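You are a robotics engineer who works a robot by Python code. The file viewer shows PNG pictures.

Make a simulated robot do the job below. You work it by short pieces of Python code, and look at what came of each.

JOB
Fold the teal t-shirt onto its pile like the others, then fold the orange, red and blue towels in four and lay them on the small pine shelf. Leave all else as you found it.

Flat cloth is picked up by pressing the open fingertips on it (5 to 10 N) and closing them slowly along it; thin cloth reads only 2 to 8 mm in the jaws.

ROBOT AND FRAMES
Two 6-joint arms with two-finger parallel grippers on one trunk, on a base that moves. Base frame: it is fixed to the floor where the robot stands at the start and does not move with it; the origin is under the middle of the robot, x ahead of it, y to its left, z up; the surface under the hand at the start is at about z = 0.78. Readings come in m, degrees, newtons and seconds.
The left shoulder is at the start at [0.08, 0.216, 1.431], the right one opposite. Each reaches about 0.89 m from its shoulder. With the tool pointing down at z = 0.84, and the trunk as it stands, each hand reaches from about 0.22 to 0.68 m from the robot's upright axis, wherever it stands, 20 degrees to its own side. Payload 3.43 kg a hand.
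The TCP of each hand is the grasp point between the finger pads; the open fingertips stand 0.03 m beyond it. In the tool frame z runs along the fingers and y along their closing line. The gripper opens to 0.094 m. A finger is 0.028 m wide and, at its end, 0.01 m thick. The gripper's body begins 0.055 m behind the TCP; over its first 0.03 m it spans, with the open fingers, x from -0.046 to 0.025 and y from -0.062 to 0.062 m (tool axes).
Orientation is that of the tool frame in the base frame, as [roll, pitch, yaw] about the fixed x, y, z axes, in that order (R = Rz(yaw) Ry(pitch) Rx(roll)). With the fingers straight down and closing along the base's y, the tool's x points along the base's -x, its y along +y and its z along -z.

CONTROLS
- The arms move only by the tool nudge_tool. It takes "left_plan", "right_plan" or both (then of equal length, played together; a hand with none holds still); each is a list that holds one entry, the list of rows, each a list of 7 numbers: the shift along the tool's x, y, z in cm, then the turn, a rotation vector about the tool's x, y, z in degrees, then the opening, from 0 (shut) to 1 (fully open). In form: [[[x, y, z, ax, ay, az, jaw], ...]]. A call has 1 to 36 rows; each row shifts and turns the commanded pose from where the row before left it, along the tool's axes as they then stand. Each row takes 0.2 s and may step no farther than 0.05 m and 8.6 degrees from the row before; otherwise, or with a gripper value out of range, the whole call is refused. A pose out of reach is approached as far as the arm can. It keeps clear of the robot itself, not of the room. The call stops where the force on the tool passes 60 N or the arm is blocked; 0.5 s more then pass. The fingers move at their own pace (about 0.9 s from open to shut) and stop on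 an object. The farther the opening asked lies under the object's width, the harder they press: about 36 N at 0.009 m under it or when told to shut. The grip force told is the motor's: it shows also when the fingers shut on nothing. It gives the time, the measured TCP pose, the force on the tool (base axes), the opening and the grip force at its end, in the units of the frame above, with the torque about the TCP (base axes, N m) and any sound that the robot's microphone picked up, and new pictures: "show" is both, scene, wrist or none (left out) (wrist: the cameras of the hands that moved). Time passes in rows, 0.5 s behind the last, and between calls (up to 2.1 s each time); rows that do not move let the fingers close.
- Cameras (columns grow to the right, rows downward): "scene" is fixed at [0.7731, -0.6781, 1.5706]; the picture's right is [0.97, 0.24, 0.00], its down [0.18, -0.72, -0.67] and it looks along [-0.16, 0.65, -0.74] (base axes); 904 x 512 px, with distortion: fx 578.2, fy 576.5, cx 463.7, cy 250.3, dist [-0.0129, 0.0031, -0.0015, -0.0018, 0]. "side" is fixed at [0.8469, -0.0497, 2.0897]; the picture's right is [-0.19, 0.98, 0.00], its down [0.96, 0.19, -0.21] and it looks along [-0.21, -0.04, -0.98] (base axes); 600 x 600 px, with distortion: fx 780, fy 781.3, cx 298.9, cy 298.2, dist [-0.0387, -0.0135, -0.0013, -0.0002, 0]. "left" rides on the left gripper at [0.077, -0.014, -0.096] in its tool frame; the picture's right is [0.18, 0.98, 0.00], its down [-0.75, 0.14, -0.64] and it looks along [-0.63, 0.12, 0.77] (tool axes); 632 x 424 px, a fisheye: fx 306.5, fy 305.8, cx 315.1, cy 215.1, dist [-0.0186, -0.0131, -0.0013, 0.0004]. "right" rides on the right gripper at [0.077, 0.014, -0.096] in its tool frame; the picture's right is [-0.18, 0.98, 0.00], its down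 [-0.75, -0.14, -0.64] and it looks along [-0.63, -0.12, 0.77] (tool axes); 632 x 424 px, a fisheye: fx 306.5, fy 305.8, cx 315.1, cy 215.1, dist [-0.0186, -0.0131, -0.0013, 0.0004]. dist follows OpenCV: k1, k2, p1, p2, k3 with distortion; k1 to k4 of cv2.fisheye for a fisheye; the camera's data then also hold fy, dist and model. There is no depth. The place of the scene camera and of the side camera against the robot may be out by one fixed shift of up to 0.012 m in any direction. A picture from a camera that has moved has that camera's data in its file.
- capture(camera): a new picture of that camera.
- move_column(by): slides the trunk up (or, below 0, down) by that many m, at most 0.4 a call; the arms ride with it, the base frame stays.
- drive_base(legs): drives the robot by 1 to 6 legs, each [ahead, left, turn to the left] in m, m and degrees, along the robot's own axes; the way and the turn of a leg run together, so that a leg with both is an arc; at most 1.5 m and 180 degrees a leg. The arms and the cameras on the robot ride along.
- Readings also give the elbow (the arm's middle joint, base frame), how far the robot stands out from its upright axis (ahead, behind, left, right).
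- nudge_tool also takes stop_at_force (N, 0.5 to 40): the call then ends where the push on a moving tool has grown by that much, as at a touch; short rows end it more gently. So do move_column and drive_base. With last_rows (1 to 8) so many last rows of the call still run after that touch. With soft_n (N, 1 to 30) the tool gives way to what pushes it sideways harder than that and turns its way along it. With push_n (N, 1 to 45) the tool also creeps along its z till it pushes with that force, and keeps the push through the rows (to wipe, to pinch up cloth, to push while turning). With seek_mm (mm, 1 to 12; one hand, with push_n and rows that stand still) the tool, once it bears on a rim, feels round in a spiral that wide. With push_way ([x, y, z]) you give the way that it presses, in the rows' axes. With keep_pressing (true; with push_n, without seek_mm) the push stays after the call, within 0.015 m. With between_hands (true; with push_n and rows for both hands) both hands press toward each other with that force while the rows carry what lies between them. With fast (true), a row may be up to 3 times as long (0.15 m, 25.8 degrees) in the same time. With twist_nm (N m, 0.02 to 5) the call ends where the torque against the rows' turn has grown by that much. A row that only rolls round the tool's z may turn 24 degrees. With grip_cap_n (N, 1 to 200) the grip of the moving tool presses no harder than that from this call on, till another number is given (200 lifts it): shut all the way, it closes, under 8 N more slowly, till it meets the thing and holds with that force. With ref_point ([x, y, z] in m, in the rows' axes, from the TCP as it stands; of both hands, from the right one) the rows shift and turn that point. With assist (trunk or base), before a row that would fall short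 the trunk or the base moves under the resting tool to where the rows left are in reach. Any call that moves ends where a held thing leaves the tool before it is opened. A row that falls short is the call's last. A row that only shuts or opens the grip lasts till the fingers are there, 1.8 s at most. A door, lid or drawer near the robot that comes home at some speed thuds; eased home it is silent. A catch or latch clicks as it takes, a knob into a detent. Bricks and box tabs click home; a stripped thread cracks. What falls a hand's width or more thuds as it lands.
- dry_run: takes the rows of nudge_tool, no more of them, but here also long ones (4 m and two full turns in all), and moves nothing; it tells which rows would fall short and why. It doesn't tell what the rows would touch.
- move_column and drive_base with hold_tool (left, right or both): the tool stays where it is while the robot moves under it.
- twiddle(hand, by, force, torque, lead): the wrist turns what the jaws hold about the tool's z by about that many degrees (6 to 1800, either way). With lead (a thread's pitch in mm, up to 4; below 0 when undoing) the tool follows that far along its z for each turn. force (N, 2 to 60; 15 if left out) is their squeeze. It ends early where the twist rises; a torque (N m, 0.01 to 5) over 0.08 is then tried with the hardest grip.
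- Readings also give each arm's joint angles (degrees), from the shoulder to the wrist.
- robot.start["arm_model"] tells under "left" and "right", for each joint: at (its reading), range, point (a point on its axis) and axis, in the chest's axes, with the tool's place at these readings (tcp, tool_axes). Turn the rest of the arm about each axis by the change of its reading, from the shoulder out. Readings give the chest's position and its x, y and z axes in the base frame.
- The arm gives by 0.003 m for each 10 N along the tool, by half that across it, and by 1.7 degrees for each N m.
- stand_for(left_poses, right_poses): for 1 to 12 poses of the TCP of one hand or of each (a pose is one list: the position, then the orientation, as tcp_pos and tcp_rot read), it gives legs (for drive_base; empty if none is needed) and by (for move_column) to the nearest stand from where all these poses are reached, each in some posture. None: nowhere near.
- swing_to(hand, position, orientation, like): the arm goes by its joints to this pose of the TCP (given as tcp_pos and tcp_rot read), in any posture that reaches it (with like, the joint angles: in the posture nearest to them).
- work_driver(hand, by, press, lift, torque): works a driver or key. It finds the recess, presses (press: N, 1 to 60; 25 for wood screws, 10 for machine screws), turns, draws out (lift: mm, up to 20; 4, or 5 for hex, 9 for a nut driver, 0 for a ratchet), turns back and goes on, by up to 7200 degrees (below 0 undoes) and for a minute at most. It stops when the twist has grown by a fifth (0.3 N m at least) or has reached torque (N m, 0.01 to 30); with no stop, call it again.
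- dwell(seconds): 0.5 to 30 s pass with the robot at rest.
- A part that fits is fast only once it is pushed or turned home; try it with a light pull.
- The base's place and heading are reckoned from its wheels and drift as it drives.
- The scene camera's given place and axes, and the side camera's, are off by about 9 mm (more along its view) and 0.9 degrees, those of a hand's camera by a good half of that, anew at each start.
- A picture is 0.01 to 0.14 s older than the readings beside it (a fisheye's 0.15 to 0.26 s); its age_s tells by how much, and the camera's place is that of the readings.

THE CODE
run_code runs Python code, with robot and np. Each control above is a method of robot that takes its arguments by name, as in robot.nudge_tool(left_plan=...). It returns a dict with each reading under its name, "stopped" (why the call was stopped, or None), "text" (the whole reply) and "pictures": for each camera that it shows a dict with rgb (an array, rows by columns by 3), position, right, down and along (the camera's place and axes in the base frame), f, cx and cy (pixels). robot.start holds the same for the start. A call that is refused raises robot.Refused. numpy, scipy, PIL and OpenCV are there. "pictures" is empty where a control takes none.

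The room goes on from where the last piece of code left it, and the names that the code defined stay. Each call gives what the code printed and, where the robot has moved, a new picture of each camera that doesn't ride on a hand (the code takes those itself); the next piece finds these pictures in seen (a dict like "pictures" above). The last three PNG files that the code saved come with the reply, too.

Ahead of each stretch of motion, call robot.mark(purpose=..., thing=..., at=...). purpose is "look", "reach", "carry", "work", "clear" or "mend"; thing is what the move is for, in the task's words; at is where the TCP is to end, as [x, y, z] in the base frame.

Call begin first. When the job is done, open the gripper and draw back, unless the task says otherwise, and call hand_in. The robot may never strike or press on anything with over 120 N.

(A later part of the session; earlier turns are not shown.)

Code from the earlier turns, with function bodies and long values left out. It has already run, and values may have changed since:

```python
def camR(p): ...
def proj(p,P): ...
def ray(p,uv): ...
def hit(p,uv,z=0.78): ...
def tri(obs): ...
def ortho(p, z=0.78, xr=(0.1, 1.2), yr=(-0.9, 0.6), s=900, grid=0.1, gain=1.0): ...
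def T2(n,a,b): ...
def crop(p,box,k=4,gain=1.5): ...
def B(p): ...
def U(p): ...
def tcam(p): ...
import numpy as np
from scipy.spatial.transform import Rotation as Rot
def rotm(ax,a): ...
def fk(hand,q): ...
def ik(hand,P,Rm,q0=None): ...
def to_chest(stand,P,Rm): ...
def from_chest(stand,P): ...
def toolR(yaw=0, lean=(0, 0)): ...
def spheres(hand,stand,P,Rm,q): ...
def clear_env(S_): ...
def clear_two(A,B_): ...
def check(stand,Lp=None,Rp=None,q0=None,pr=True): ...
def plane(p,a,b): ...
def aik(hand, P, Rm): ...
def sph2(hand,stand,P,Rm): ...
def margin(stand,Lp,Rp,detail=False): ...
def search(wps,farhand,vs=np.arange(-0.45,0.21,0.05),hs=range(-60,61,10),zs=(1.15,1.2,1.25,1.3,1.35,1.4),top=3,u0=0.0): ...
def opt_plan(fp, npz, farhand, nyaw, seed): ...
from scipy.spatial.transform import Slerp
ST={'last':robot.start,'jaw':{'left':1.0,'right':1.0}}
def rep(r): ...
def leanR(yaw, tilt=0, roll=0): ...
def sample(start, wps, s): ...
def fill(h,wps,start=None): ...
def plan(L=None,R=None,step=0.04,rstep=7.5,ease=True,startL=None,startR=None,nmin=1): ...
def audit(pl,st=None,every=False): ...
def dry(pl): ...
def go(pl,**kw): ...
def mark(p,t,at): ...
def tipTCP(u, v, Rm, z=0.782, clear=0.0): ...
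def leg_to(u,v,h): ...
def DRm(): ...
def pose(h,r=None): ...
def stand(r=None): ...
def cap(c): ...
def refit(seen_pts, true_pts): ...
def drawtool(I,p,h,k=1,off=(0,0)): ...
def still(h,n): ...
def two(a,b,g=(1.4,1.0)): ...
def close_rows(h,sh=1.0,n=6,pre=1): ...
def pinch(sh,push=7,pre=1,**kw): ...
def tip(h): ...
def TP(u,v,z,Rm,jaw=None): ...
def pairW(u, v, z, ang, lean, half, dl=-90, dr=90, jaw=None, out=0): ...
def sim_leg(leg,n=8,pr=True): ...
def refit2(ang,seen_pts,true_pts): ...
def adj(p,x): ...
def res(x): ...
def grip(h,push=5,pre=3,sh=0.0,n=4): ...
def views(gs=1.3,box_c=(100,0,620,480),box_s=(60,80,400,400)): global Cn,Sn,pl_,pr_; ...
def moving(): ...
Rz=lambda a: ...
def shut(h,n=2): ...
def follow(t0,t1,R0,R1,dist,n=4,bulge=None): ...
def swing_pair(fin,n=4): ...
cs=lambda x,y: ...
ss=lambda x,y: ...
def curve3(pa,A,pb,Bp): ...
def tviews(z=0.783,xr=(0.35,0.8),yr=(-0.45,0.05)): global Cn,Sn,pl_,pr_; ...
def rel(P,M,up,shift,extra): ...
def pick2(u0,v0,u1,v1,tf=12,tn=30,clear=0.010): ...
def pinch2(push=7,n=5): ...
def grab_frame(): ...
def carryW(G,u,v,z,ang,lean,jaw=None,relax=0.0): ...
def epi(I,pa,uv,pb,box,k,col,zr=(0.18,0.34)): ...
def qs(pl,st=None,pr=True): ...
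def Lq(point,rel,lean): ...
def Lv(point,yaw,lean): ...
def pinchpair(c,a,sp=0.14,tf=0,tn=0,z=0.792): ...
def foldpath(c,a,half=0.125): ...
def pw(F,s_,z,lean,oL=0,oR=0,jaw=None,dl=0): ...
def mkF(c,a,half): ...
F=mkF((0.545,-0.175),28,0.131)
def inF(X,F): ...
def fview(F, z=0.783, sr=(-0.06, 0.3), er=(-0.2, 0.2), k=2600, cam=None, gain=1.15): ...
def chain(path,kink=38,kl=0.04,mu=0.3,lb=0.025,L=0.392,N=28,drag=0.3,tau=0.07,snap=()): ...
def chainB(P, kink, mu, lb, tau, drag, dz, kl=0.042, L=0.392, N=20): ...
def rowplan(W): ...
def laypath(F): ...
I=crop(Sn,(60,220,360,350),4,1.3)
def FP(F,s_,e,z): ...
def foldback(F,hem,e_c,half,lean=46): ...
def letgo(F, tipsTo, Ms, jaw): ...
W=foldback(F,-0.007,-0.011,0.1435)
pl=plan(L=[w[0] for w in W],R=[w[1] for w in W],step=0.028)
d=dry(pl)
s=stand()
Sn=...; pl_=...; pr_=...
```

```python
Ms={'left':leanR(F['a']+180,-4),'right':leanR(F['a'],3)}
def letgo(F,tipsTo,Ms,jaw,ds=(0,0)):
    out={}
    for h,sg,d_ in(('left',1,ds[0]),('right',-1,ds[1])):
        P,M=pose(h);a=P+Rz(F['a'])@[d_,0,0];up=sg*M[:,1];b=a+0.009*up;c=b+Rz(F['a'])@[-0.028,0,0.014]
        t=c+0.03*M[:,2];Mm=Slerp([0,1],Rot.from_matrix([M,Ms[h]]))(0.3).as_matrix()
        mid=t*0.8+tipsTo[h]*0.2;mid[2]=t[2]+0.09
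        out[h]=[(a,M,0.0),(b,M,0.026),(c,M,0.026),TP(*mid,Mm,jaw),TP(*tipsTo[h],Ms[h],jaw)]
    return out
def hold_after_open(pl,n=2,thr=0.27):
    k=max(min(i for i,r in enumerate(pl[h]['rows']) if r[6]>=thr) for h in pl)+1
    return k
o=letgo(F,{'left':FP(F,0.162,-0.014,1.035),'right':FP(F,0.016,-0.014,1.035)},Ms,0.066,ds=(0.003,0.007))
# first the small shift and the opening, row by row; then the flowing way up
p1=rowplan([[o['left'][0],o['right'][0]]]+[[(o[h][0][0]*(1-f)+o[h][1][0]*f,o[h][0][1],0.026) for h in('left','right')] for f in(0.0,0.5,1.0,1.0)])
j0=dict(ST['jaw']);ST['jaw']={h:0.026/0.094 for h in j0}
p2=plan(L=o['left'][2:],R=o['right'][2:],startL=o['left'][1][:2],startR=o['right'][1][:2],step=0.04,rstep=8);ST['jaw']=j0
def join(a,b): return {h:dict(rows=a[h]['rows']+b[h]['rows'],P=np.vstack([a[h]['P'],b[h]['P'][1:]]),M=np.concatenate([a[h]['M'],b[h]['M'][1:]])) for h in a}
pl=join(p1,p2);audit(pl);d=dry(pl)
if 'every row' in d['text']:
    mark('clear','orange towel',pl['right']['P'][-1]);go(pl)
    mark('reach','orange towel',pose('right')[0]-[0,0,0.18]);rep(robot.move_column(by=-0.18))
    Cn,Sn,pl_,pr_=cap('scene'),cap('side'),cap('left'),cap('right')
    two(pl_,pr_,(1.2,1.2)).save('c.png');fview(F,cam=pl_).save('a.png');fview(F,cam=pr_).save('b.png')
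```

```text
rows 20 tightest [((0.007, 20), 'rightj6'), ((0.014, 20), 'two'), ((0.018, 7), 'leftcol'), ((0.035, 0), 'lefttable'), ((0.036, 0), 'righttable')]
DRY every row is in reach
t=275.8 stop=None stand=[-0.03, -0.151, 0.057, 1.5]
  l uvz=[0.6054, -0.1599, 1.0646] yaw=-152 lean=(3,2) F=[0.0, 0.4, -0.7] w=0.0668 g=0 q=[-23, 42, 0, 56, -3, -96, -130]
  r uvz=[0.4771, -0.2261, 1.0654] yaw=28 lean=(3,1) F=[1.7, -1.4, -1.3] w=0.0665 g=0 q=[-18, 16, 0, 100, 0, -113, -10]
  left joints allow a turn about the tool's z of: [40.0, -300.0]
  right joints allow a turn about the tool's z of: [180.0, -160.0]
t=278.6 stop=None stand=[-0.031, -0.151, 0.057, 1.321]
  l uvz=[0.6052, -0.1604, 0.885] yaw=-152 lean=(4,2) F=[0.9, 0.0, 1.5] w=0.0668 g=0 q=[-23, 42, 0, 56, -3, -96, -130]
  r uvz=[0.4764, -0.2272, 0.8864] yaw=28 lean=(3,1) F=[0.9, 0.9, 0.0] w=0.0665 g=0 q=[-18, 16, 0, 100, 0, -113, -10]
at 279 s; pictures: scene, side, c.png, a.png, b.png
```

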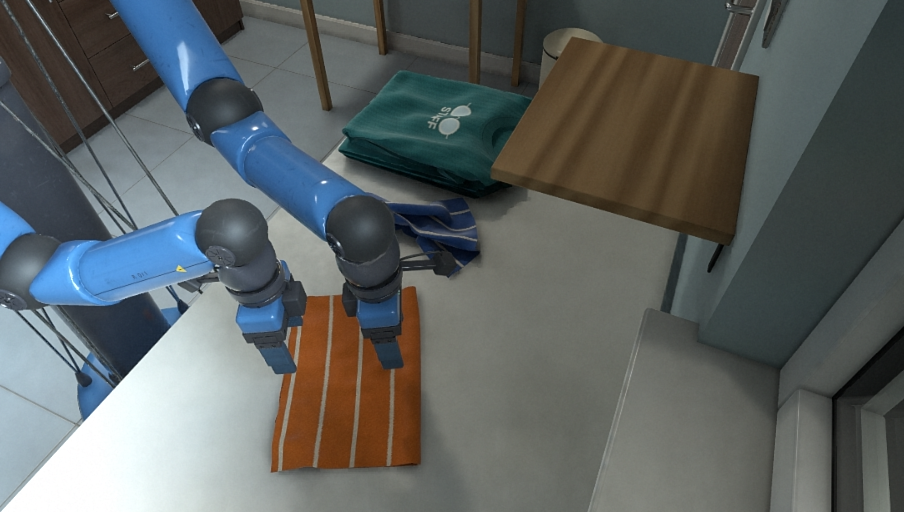

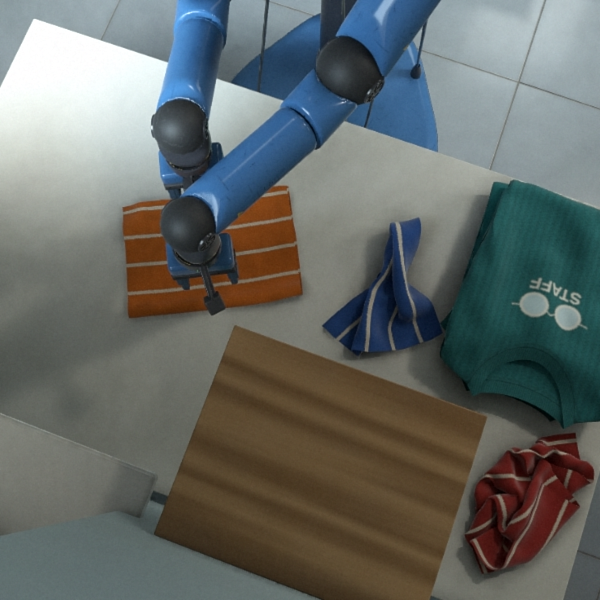

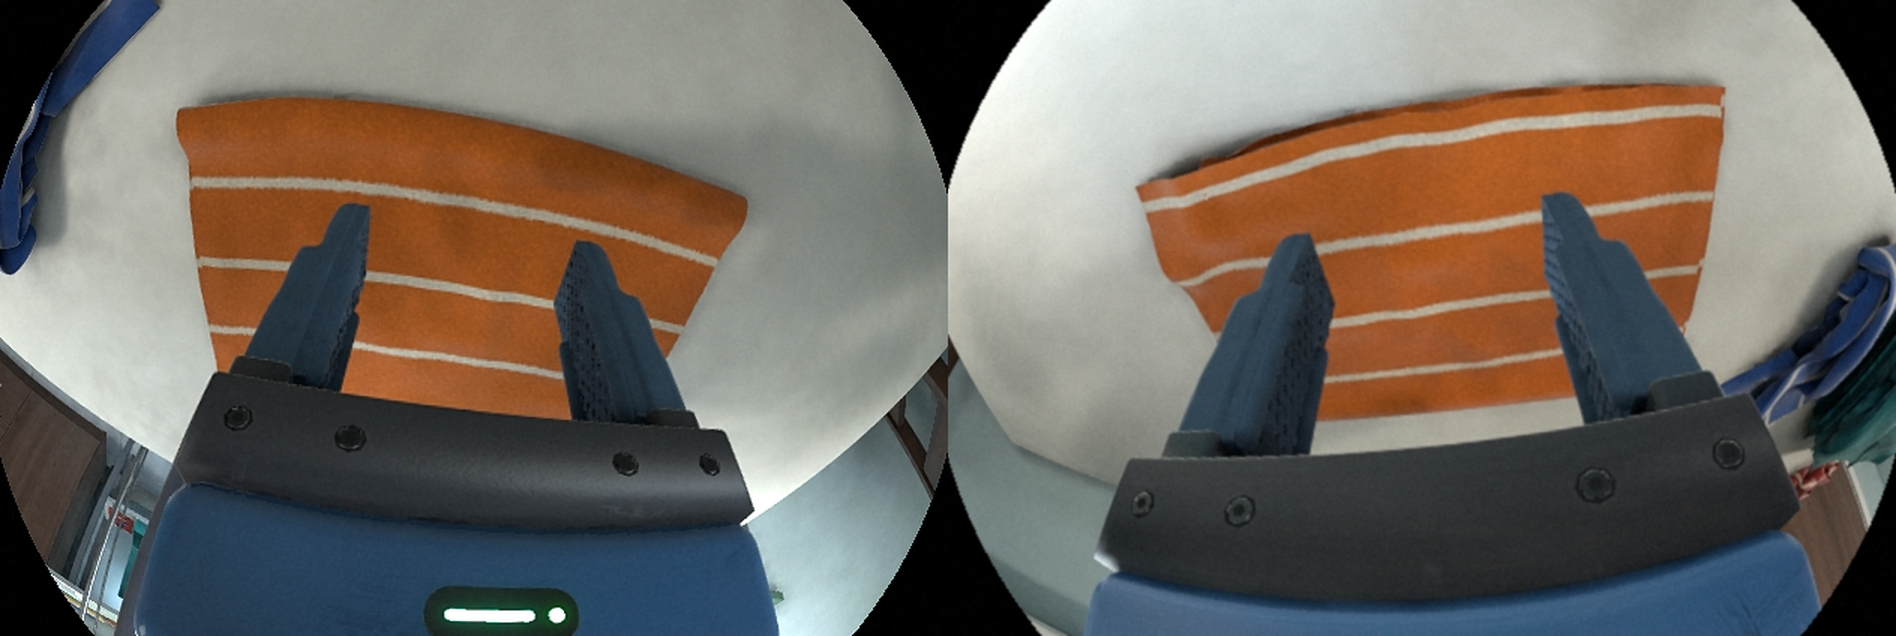

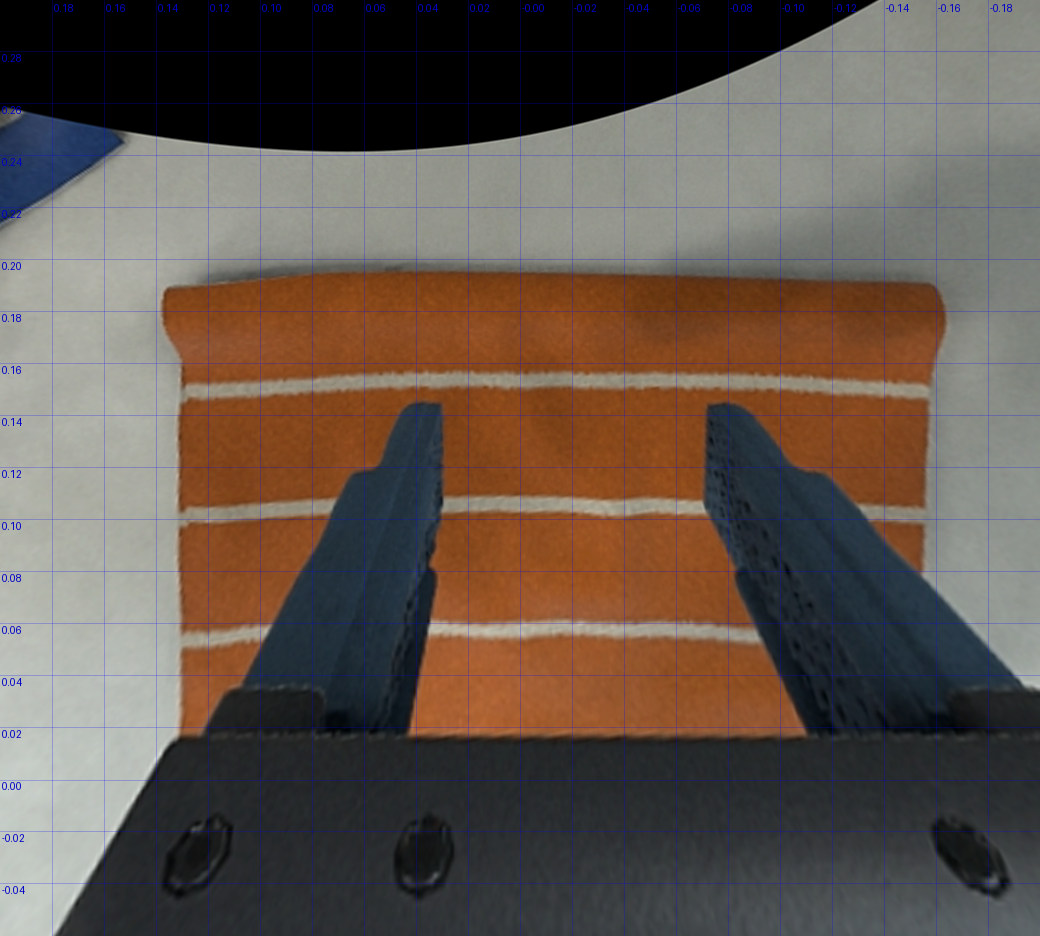

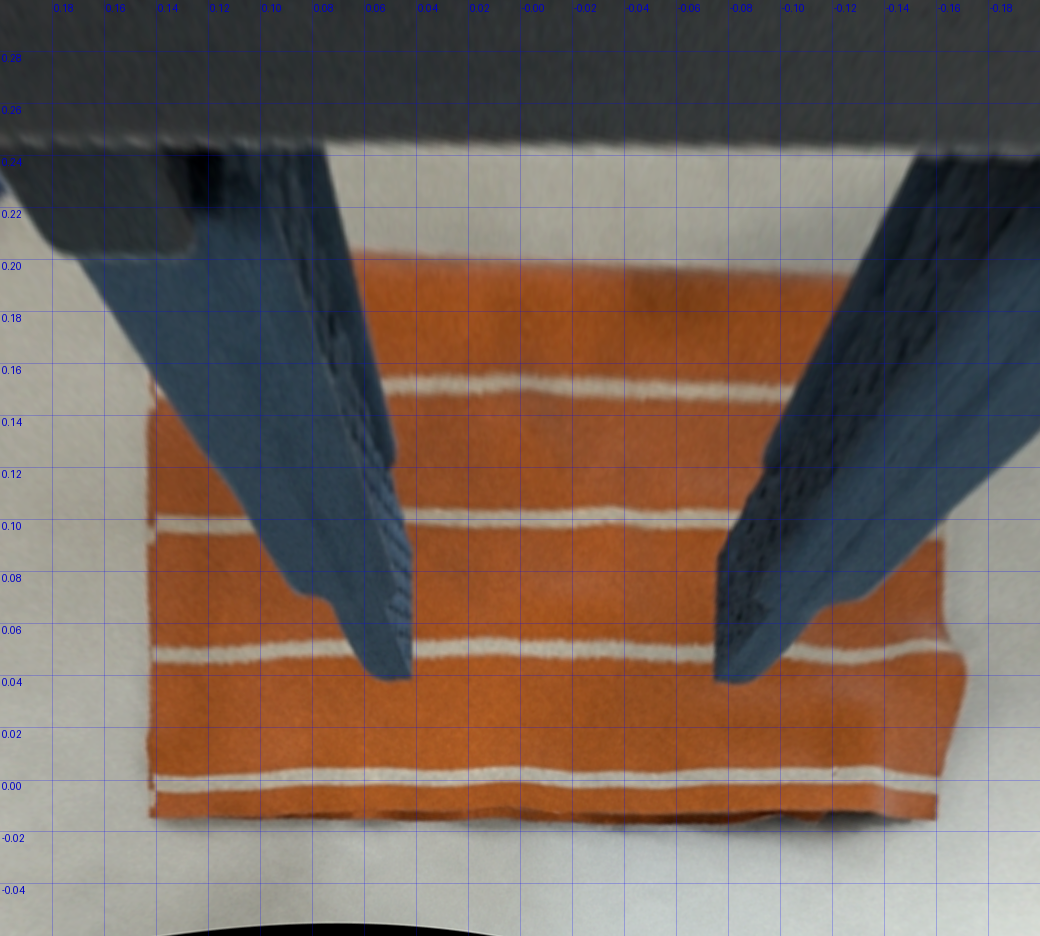

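```python
pl=plan(L=[TP(*FP(F,0.160,-0.0135,0.793),Ms['left'],0.064)],R=[TP(*FP(F,0.013,-0.0112,0.792),Ms['right'],0.064)],step=0.025);audit(pl)
mark('reach','orange towel',pl['right']['P'][-1]);go(pl)
pinch2(push=7,n=7)
Cn,Sn,pl_,pr_=cap('scene'),cap('side'),cap('left'),cap('right')
crop(pl_,(150,30,480,280),4,1.4).save('a.png');crop(pr_,(150,30,480,280),4,1.3).save('b.png')
```

```text
rows 4 tightest [((0.006, 0), 'rightj6'), ((0.013, 0), 'two'), ((0.024, 4), 'leftreach')]
t=279.8 stop=None stand=[-0.03, -0.151, 0.057, 1.321]
  l uvz=[0.6027, -0.1594, 0.8229] yaw=-152 lean=(4,2) F=[-0.4, -0.2, -0.4] w=0.0638 g=0 q=[-23, 43, 0, 45, -3, -85, -129]
  r uvz=[0.4719, -0.2263, 0.8211] yaw=28 lean=(2,2) F=[1.6, 0.1, 0.4] w=0.0636 g=0 q=[-18, 13, 0, 92, 1, -103, -10]
  left joints allow a turn about the tool's z of: [40.0, -300.0]
  right joints allow a turn about the tool's z of: [180.0, -160.0]
t=280.9 stop=None stand=[-0.031, -0.151, 0.057, 1.321]
  l uvz=[0.6036, -0.1595, 0.8123] yaw=-152 lean=(4,2) F=[-2.5, -0.1, 3.5] w=0.0639 g=0 q=[-23, 44, 0, 41, -3, -82, -129]
  r uvz=[0.4726, -0.2263, 0.8135] yaw=28 lean=(2,2) F=[1.1, 0.7, 1.3] w=0.0636 g=0 q=[-18, 13, 0, 91, 1, -101, -10]
  left_mean force: [-0.53, -0.16, 0.73]
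  right_mean force: [1.34, 0.39, 0.68]
  left joints allow a turn about the tool's z of: [40.0, -300.0]
  right joints allow a turn about the tool's z of: [180.0, -160.0]
t=288.8 stop=None stand=[-0.032, -0.151, 0.052, 1.321]
  l uvz=[0.6033, -0.1596, 0.8122] yaw=-152 lean=(4,2) F=[-0.6, -0.6, 7.8] w=0.0065 g=7 q=[-23, 44, 0, 40, -3, -82, -128]
  r uvz=[0.4726, -0.2254, 0.813] yaw=28 lean=(3,1) F=[2.2, -0.1, 6.9] w=0.0077 g=33 q=[-18, 13, 0, 91, 1, -101, -10]
  left_mean force: [-0.82, -0.45, 6.9]
  right_mean force: [2.05, -0.14, 7.03]
  left joints allow a turn about the tool's z of: [40.0, -300.0]
  right joints allow a turn about the tool's z of: [180.0, -160.0]
at 289 s; pictures: scene, side, a.png, b.png
```

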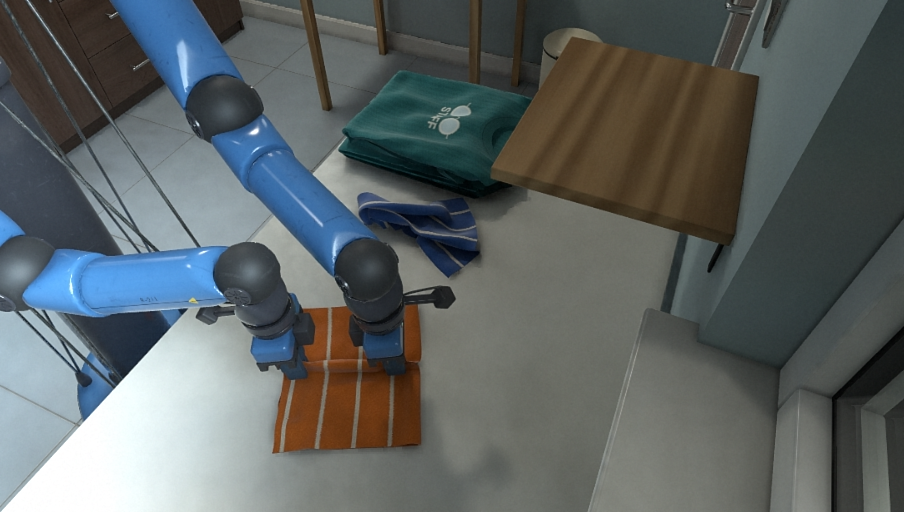

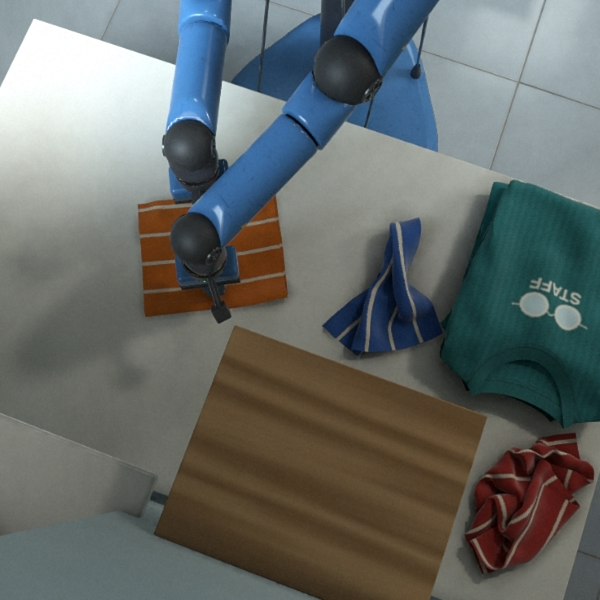

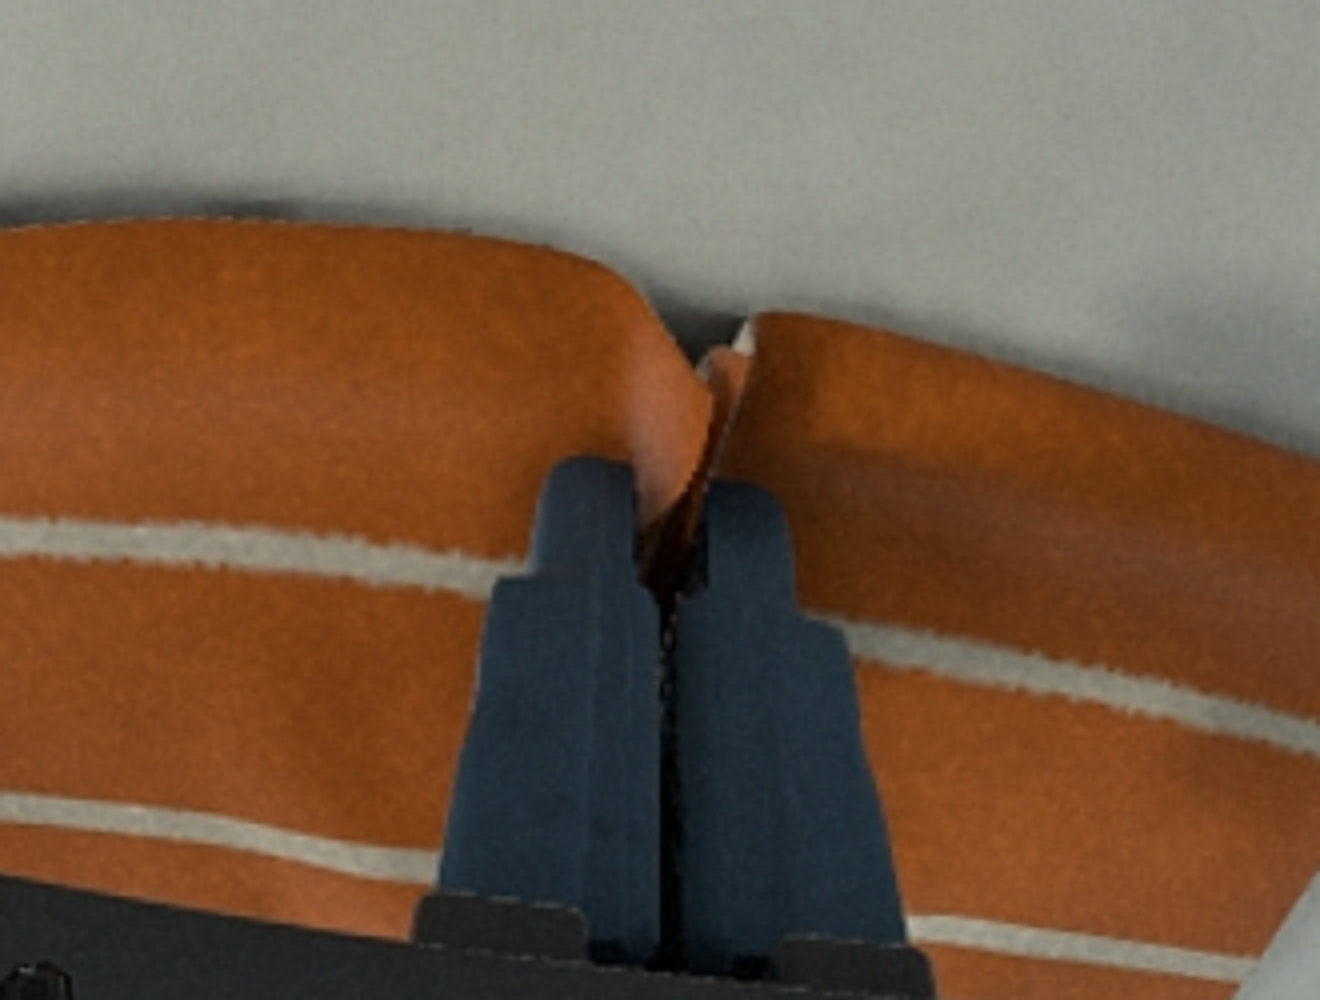

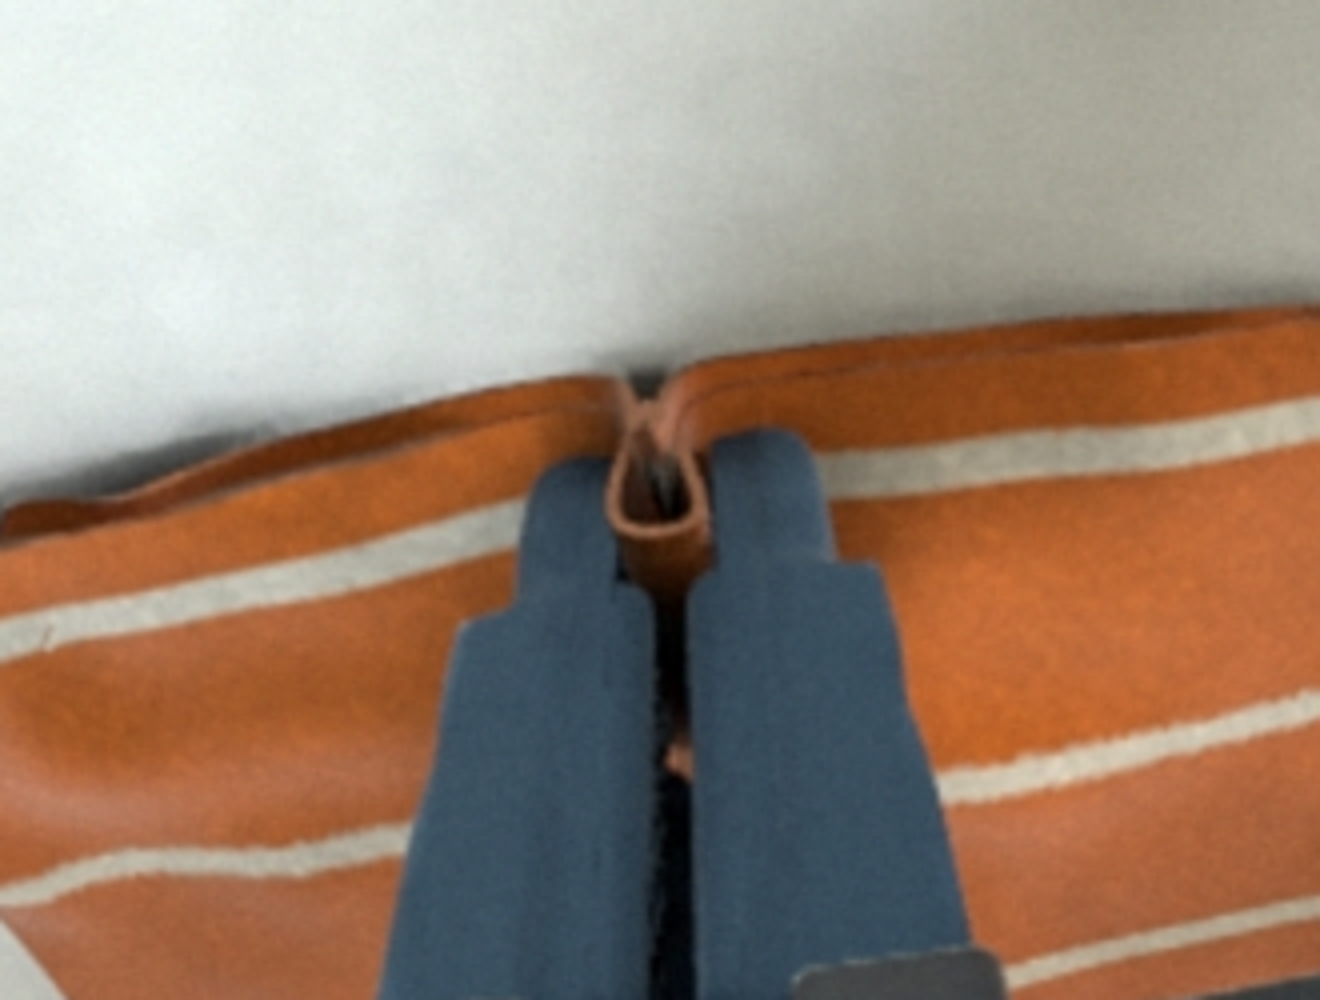

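```python
mark('work','orange towel',pose('right')[0]+[0,0,0.04])
rows=[[0,0,-0.25,0,0,0,0.0],[0,0,-0.1,0,0,0,0.0],[0,0,0,0,0,0,0.0]]
rep(robot.nudge_tool(left_plan=[rows],right_plan=[rows]))
pl=plan(L=[(pose('left')[0]+[0,0,0.035],None,None)],R=[(pose('right')[0]+[0,0,0.035],None,None)],step=0.014)
print(np.round(ST['last']['left_grip_force']),np.round(ST['last']['right_grip_force']))
if min(ST['last']['left_grip_force'],ST['last']['right_grip_force'])>20: go(pl)
Cn,Sn,pl_,pr_=cap('scene'),cap('side'),cap('left'),cap('right')
crop(pl_,(150,30,480,280),4,1.4).save('a.png');crop(pr_,(150,30,480,280),4,1.3).save('b.png')
```

```text
t=289.5 stop=None stand=[-0.031, -0.151, 0.057, 1.321]
  l uvz=[0.6032, -0.1593, 0.8125] yaw=-152 lean=(3,2) F=[-1.3, -0.9, 2.8] w=0.0063 g=7 q=[-23, 44, 0, 41, -3, -82, -128]
  r uvz=[0.4722, -0.2257, 0.8137] yaw=28 lean=(3,2) F=[3.1, 1.0, -0.5] w=0.0075 g=33 q=[-18, 13, 0, 91, 1, -101, -10]
  left joints allow a turn about the tool's z of: [40.0, -300.0]
  right joints allow a turn about the tool's z of: [180.0, -160.0]
7.0 33.0
at 290 s; pictures: scene, side, a.png, b.png
```

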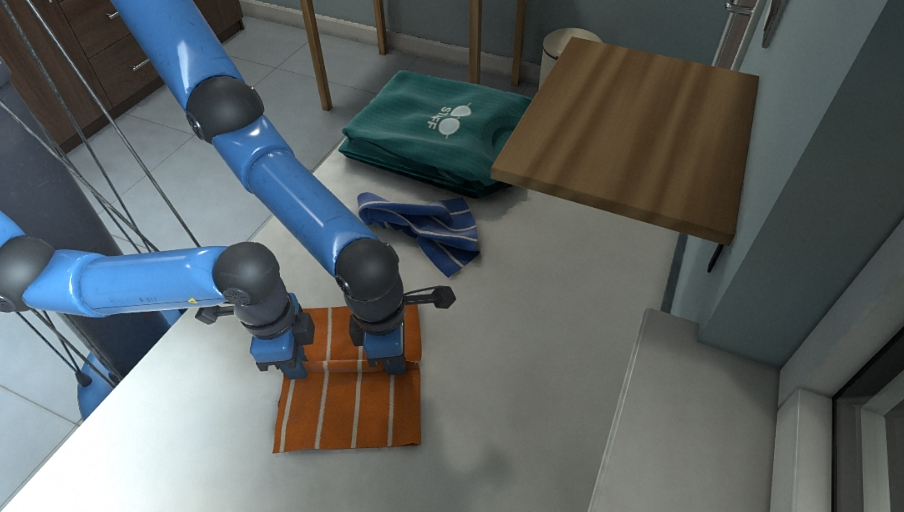

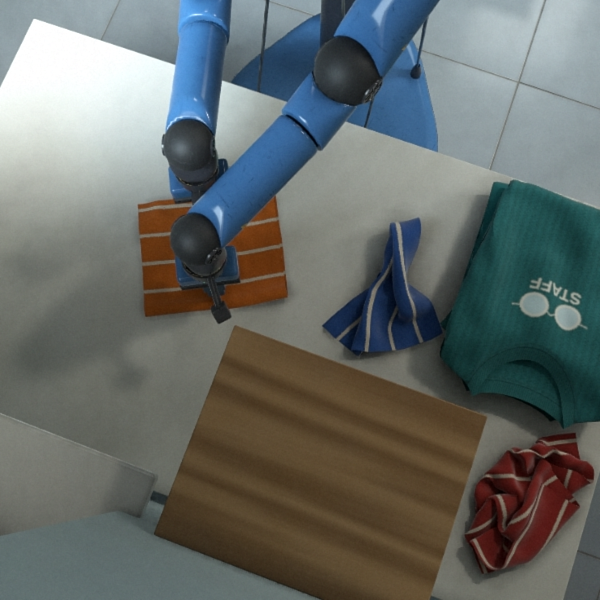

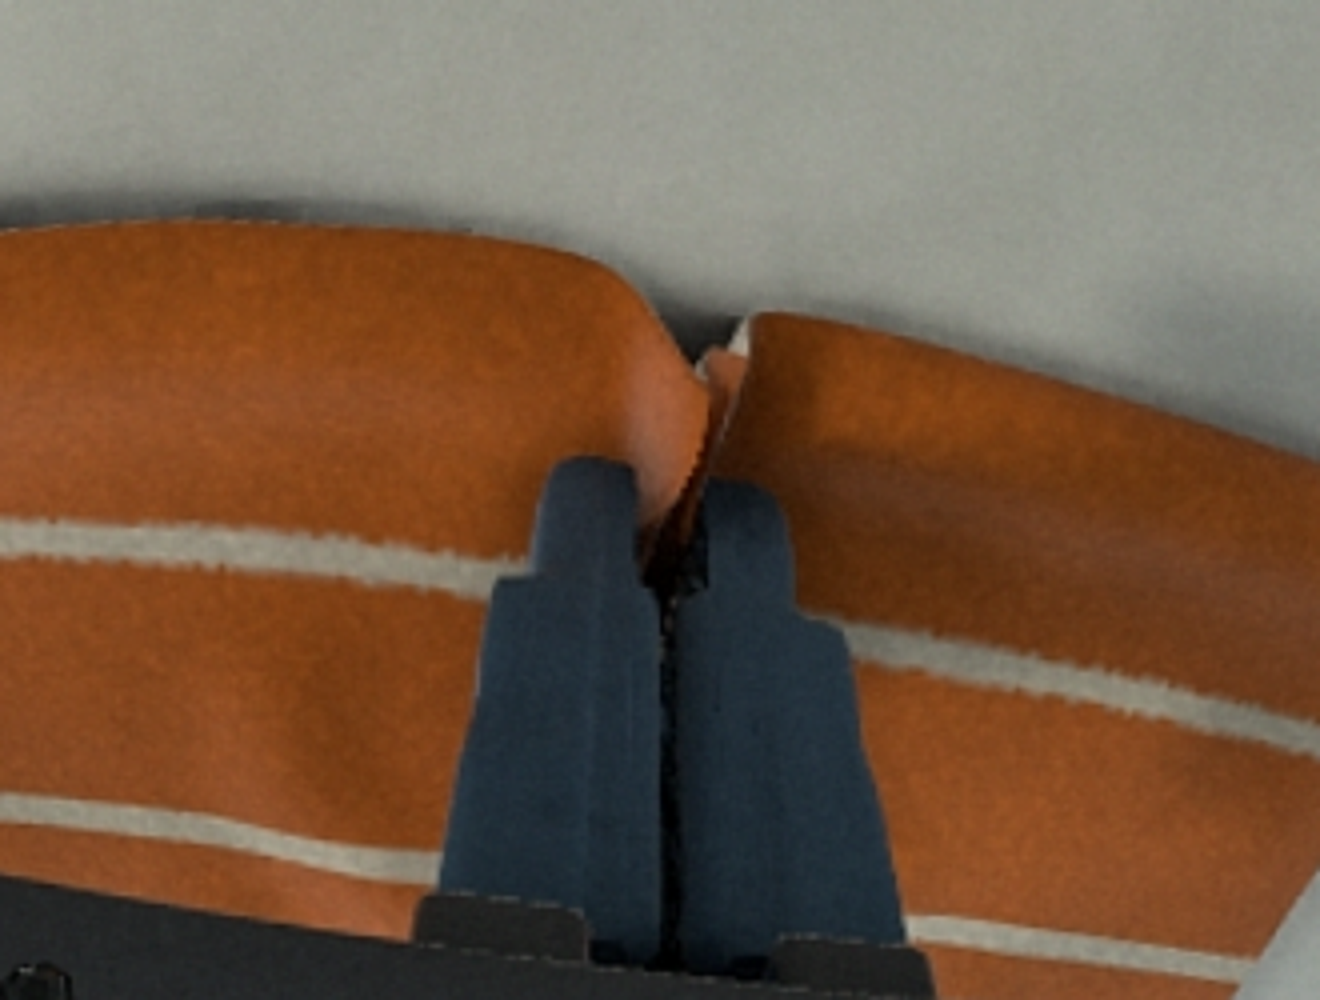

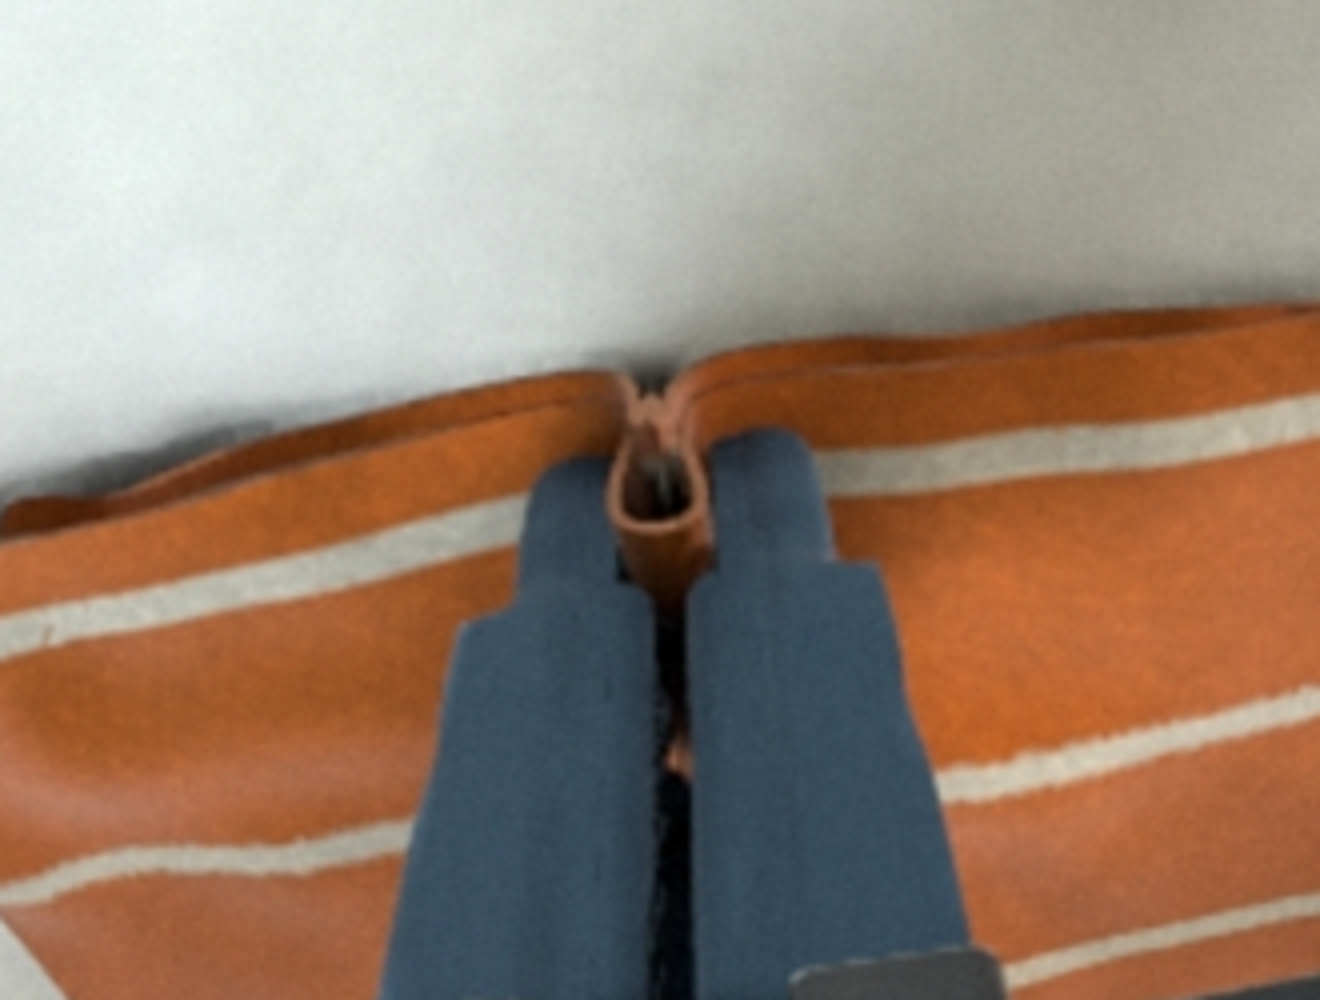

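```python
rep(robot.nudge_tool(left_plan=[[[0,0,0,0,0,0,0.0]]*3],grip_cap_n=22))
```

```text
t=290.2 stop=None stand=[-0.031, -0.151, 0.057, 1.321]
  l uvz=[0.6033, -0.1597, 0.8126] yaw=-152 lean=(3,2) F=[-1.4, -0.3, 3.1] w=0.0050 g=30 q=[-23, 44, 0, 41, -3, -82, -128]
  r uvz=[0.4721, -0.2257, 0.8135] yaw=28 lean=(3,2) F=[3.3, 1.2, -0.1] w=0.0075 g=32 q=[-18, 13, 0, 91, 1, -101, -10]
  left_mean force: [-1.39, -0.29, 3.02]
  right_mean force: [3.2, 0.54, -0.19]
  left joints allow a turn about the tool's z of: [40.0, -300.0]
at 290 s; pictures: scene, side
```

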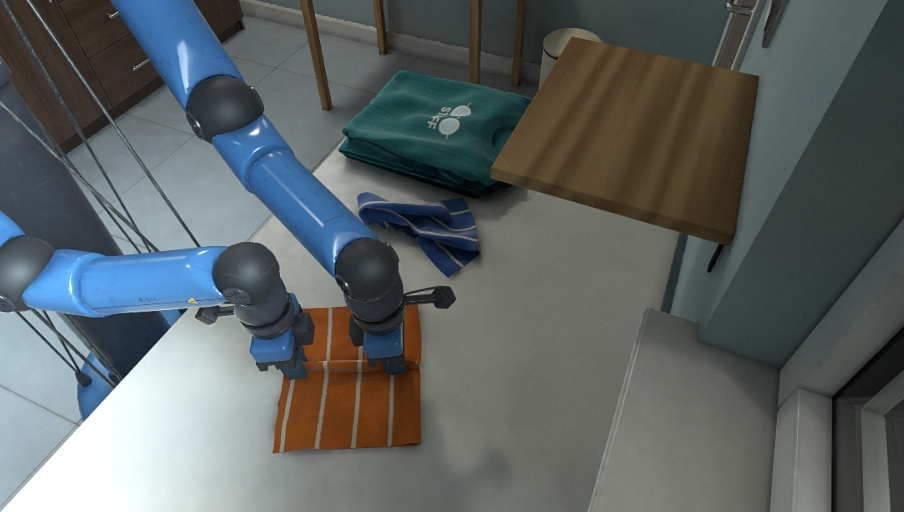

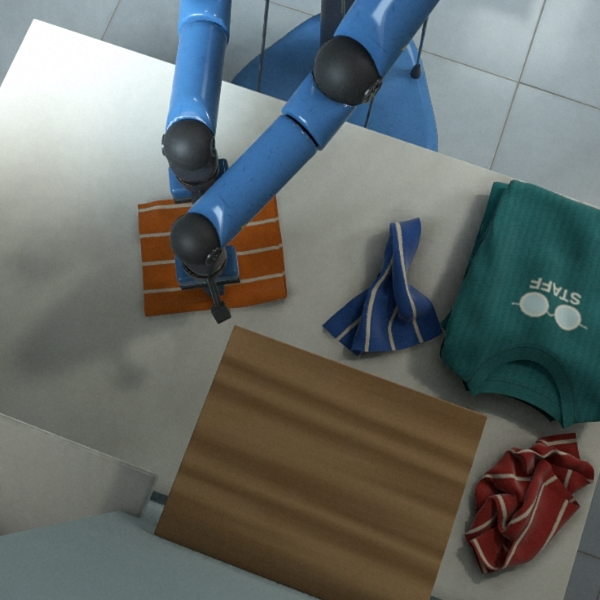

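```python
pl=plan(L=[(pose('left')[0]+[0,0,0.04],None,None)],R=[(pose('right')[0]+[0,0,0.04],None,None)],step=0.014)
go(pl)
Cn,Sn,pl_,pr_=cap('scene'),cap('side'),cap('left'),cap('right')
crop(pl_,(150,30,480,280),4,1.4).save('a.png');crop(pr_,(150,30,480,280),4,1.3).save('b.png')
```

```text
t=291.5 stop=None stand=[-0.03, -0.151, 0.057, 1.321]
  l uvz=[0.6028, -0.159, 0.8513] yaw=-152 lean=(3,2) F=[-0.8, -1.5, -0.5] w=0.0051 g=22 q=[-23, 42, 0, 51, -3, -91, -129]
  r uvz=[0.4731, -0.2258, 0.8533] yaw=28 lean=(3,2) F=[2.7, 1.1, -2.5] w=0.0074 g=33 q=[-18, 14, 0, 97, 1, -108, -10]
  left joints allow a turn about the tool's z of: [40.0, -300.0]
  right joints allow a turn about the tool's z of: [180.0, -160.0]
at 292 s; pictures: scene, side, a.png, b.png
```

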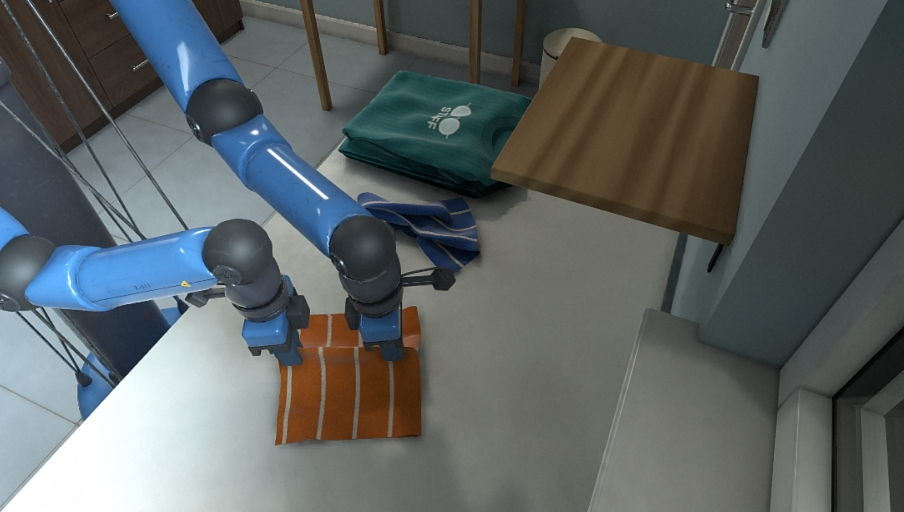

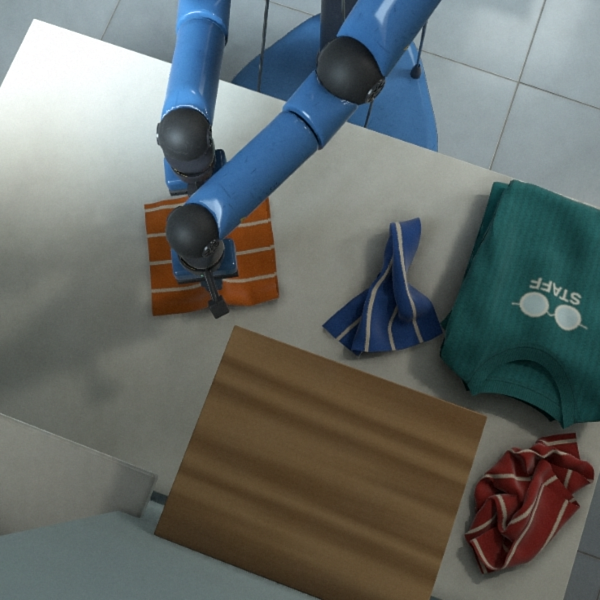

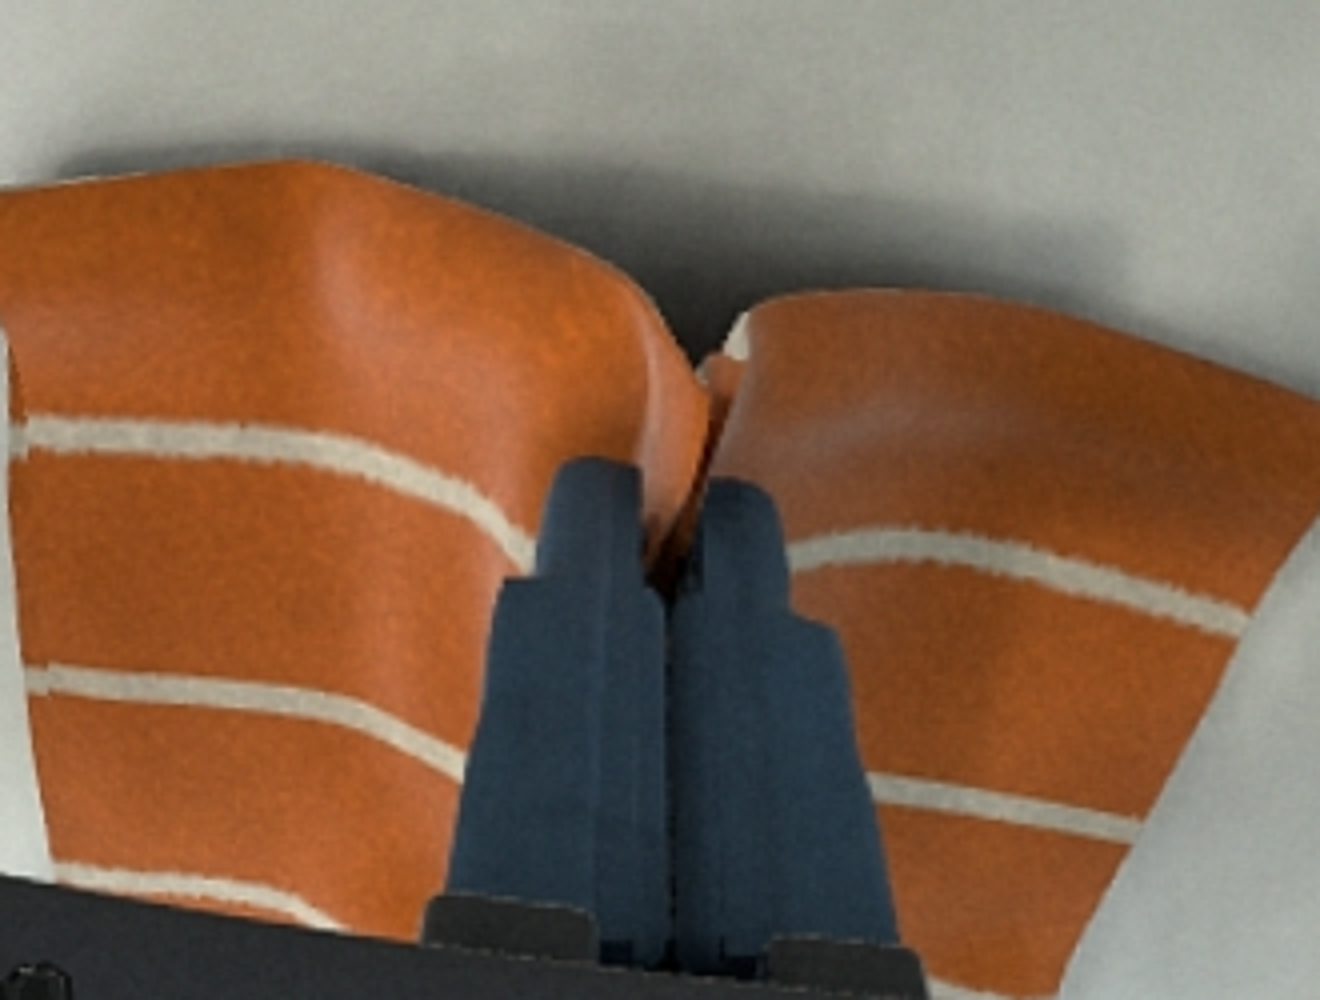

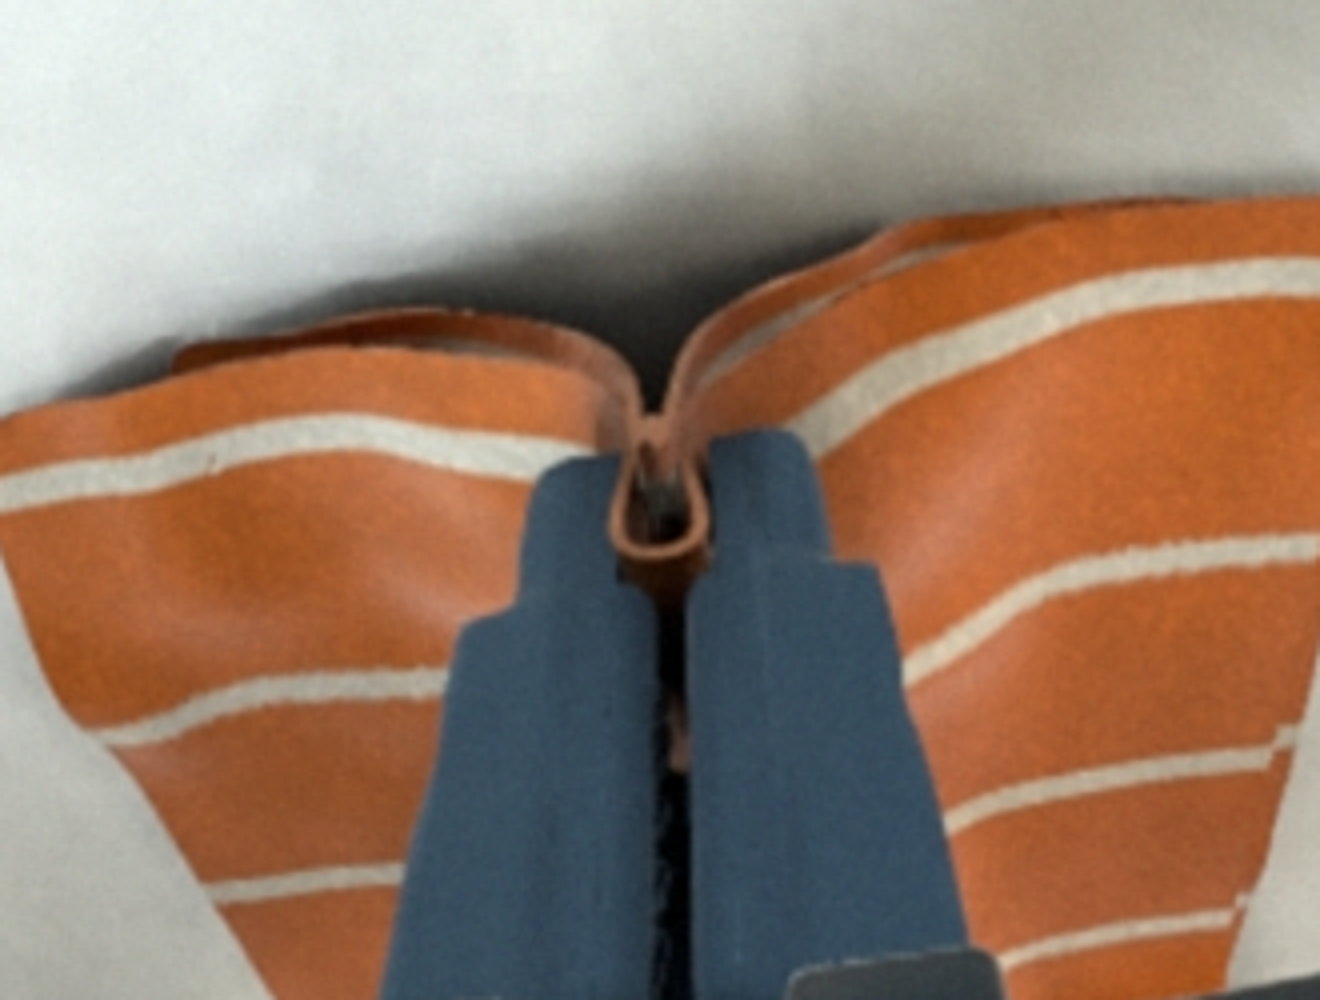

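```python
mark('work','orange towel',pose('right')[0]+[0,0,0.182]);rep(robot.move_column(by=0.182))
Cn,Sn,pl_,pr_=cap('scene'),cap('side'),cap('left'),cap('right')
crop(pl_,(150,0,480,280),4,1.4).save('a.png');crop(pr_,(150,0,480,280),4,1.3).save('b.png');crop(Cn,(200,220,460,420),4,1.2).save('c.png')
```

```text
t=294.3 stop=None stand=[-0.03, -0.151, 0.057, 1.502]
  l uvz=[0.6033, -0.1592, 1.0326] yaw=-152 lean=(3,2) F=[-1.2, -0.3, -0.9] w=0.0051 g=22 q=[-23, 42, 0, 51, -3, -91, -129]
  r uvz=[0.4732, -0.2263, 1.0338] yaw=28 lean=(3,2) F=[2.1, 0.7, -1.4] w=0.0074 g=33 q=[-18, 14, 0, 97, 1, -108, -10]
at 295 s; pictures: scene, side, a.png, b.png, c.png
```

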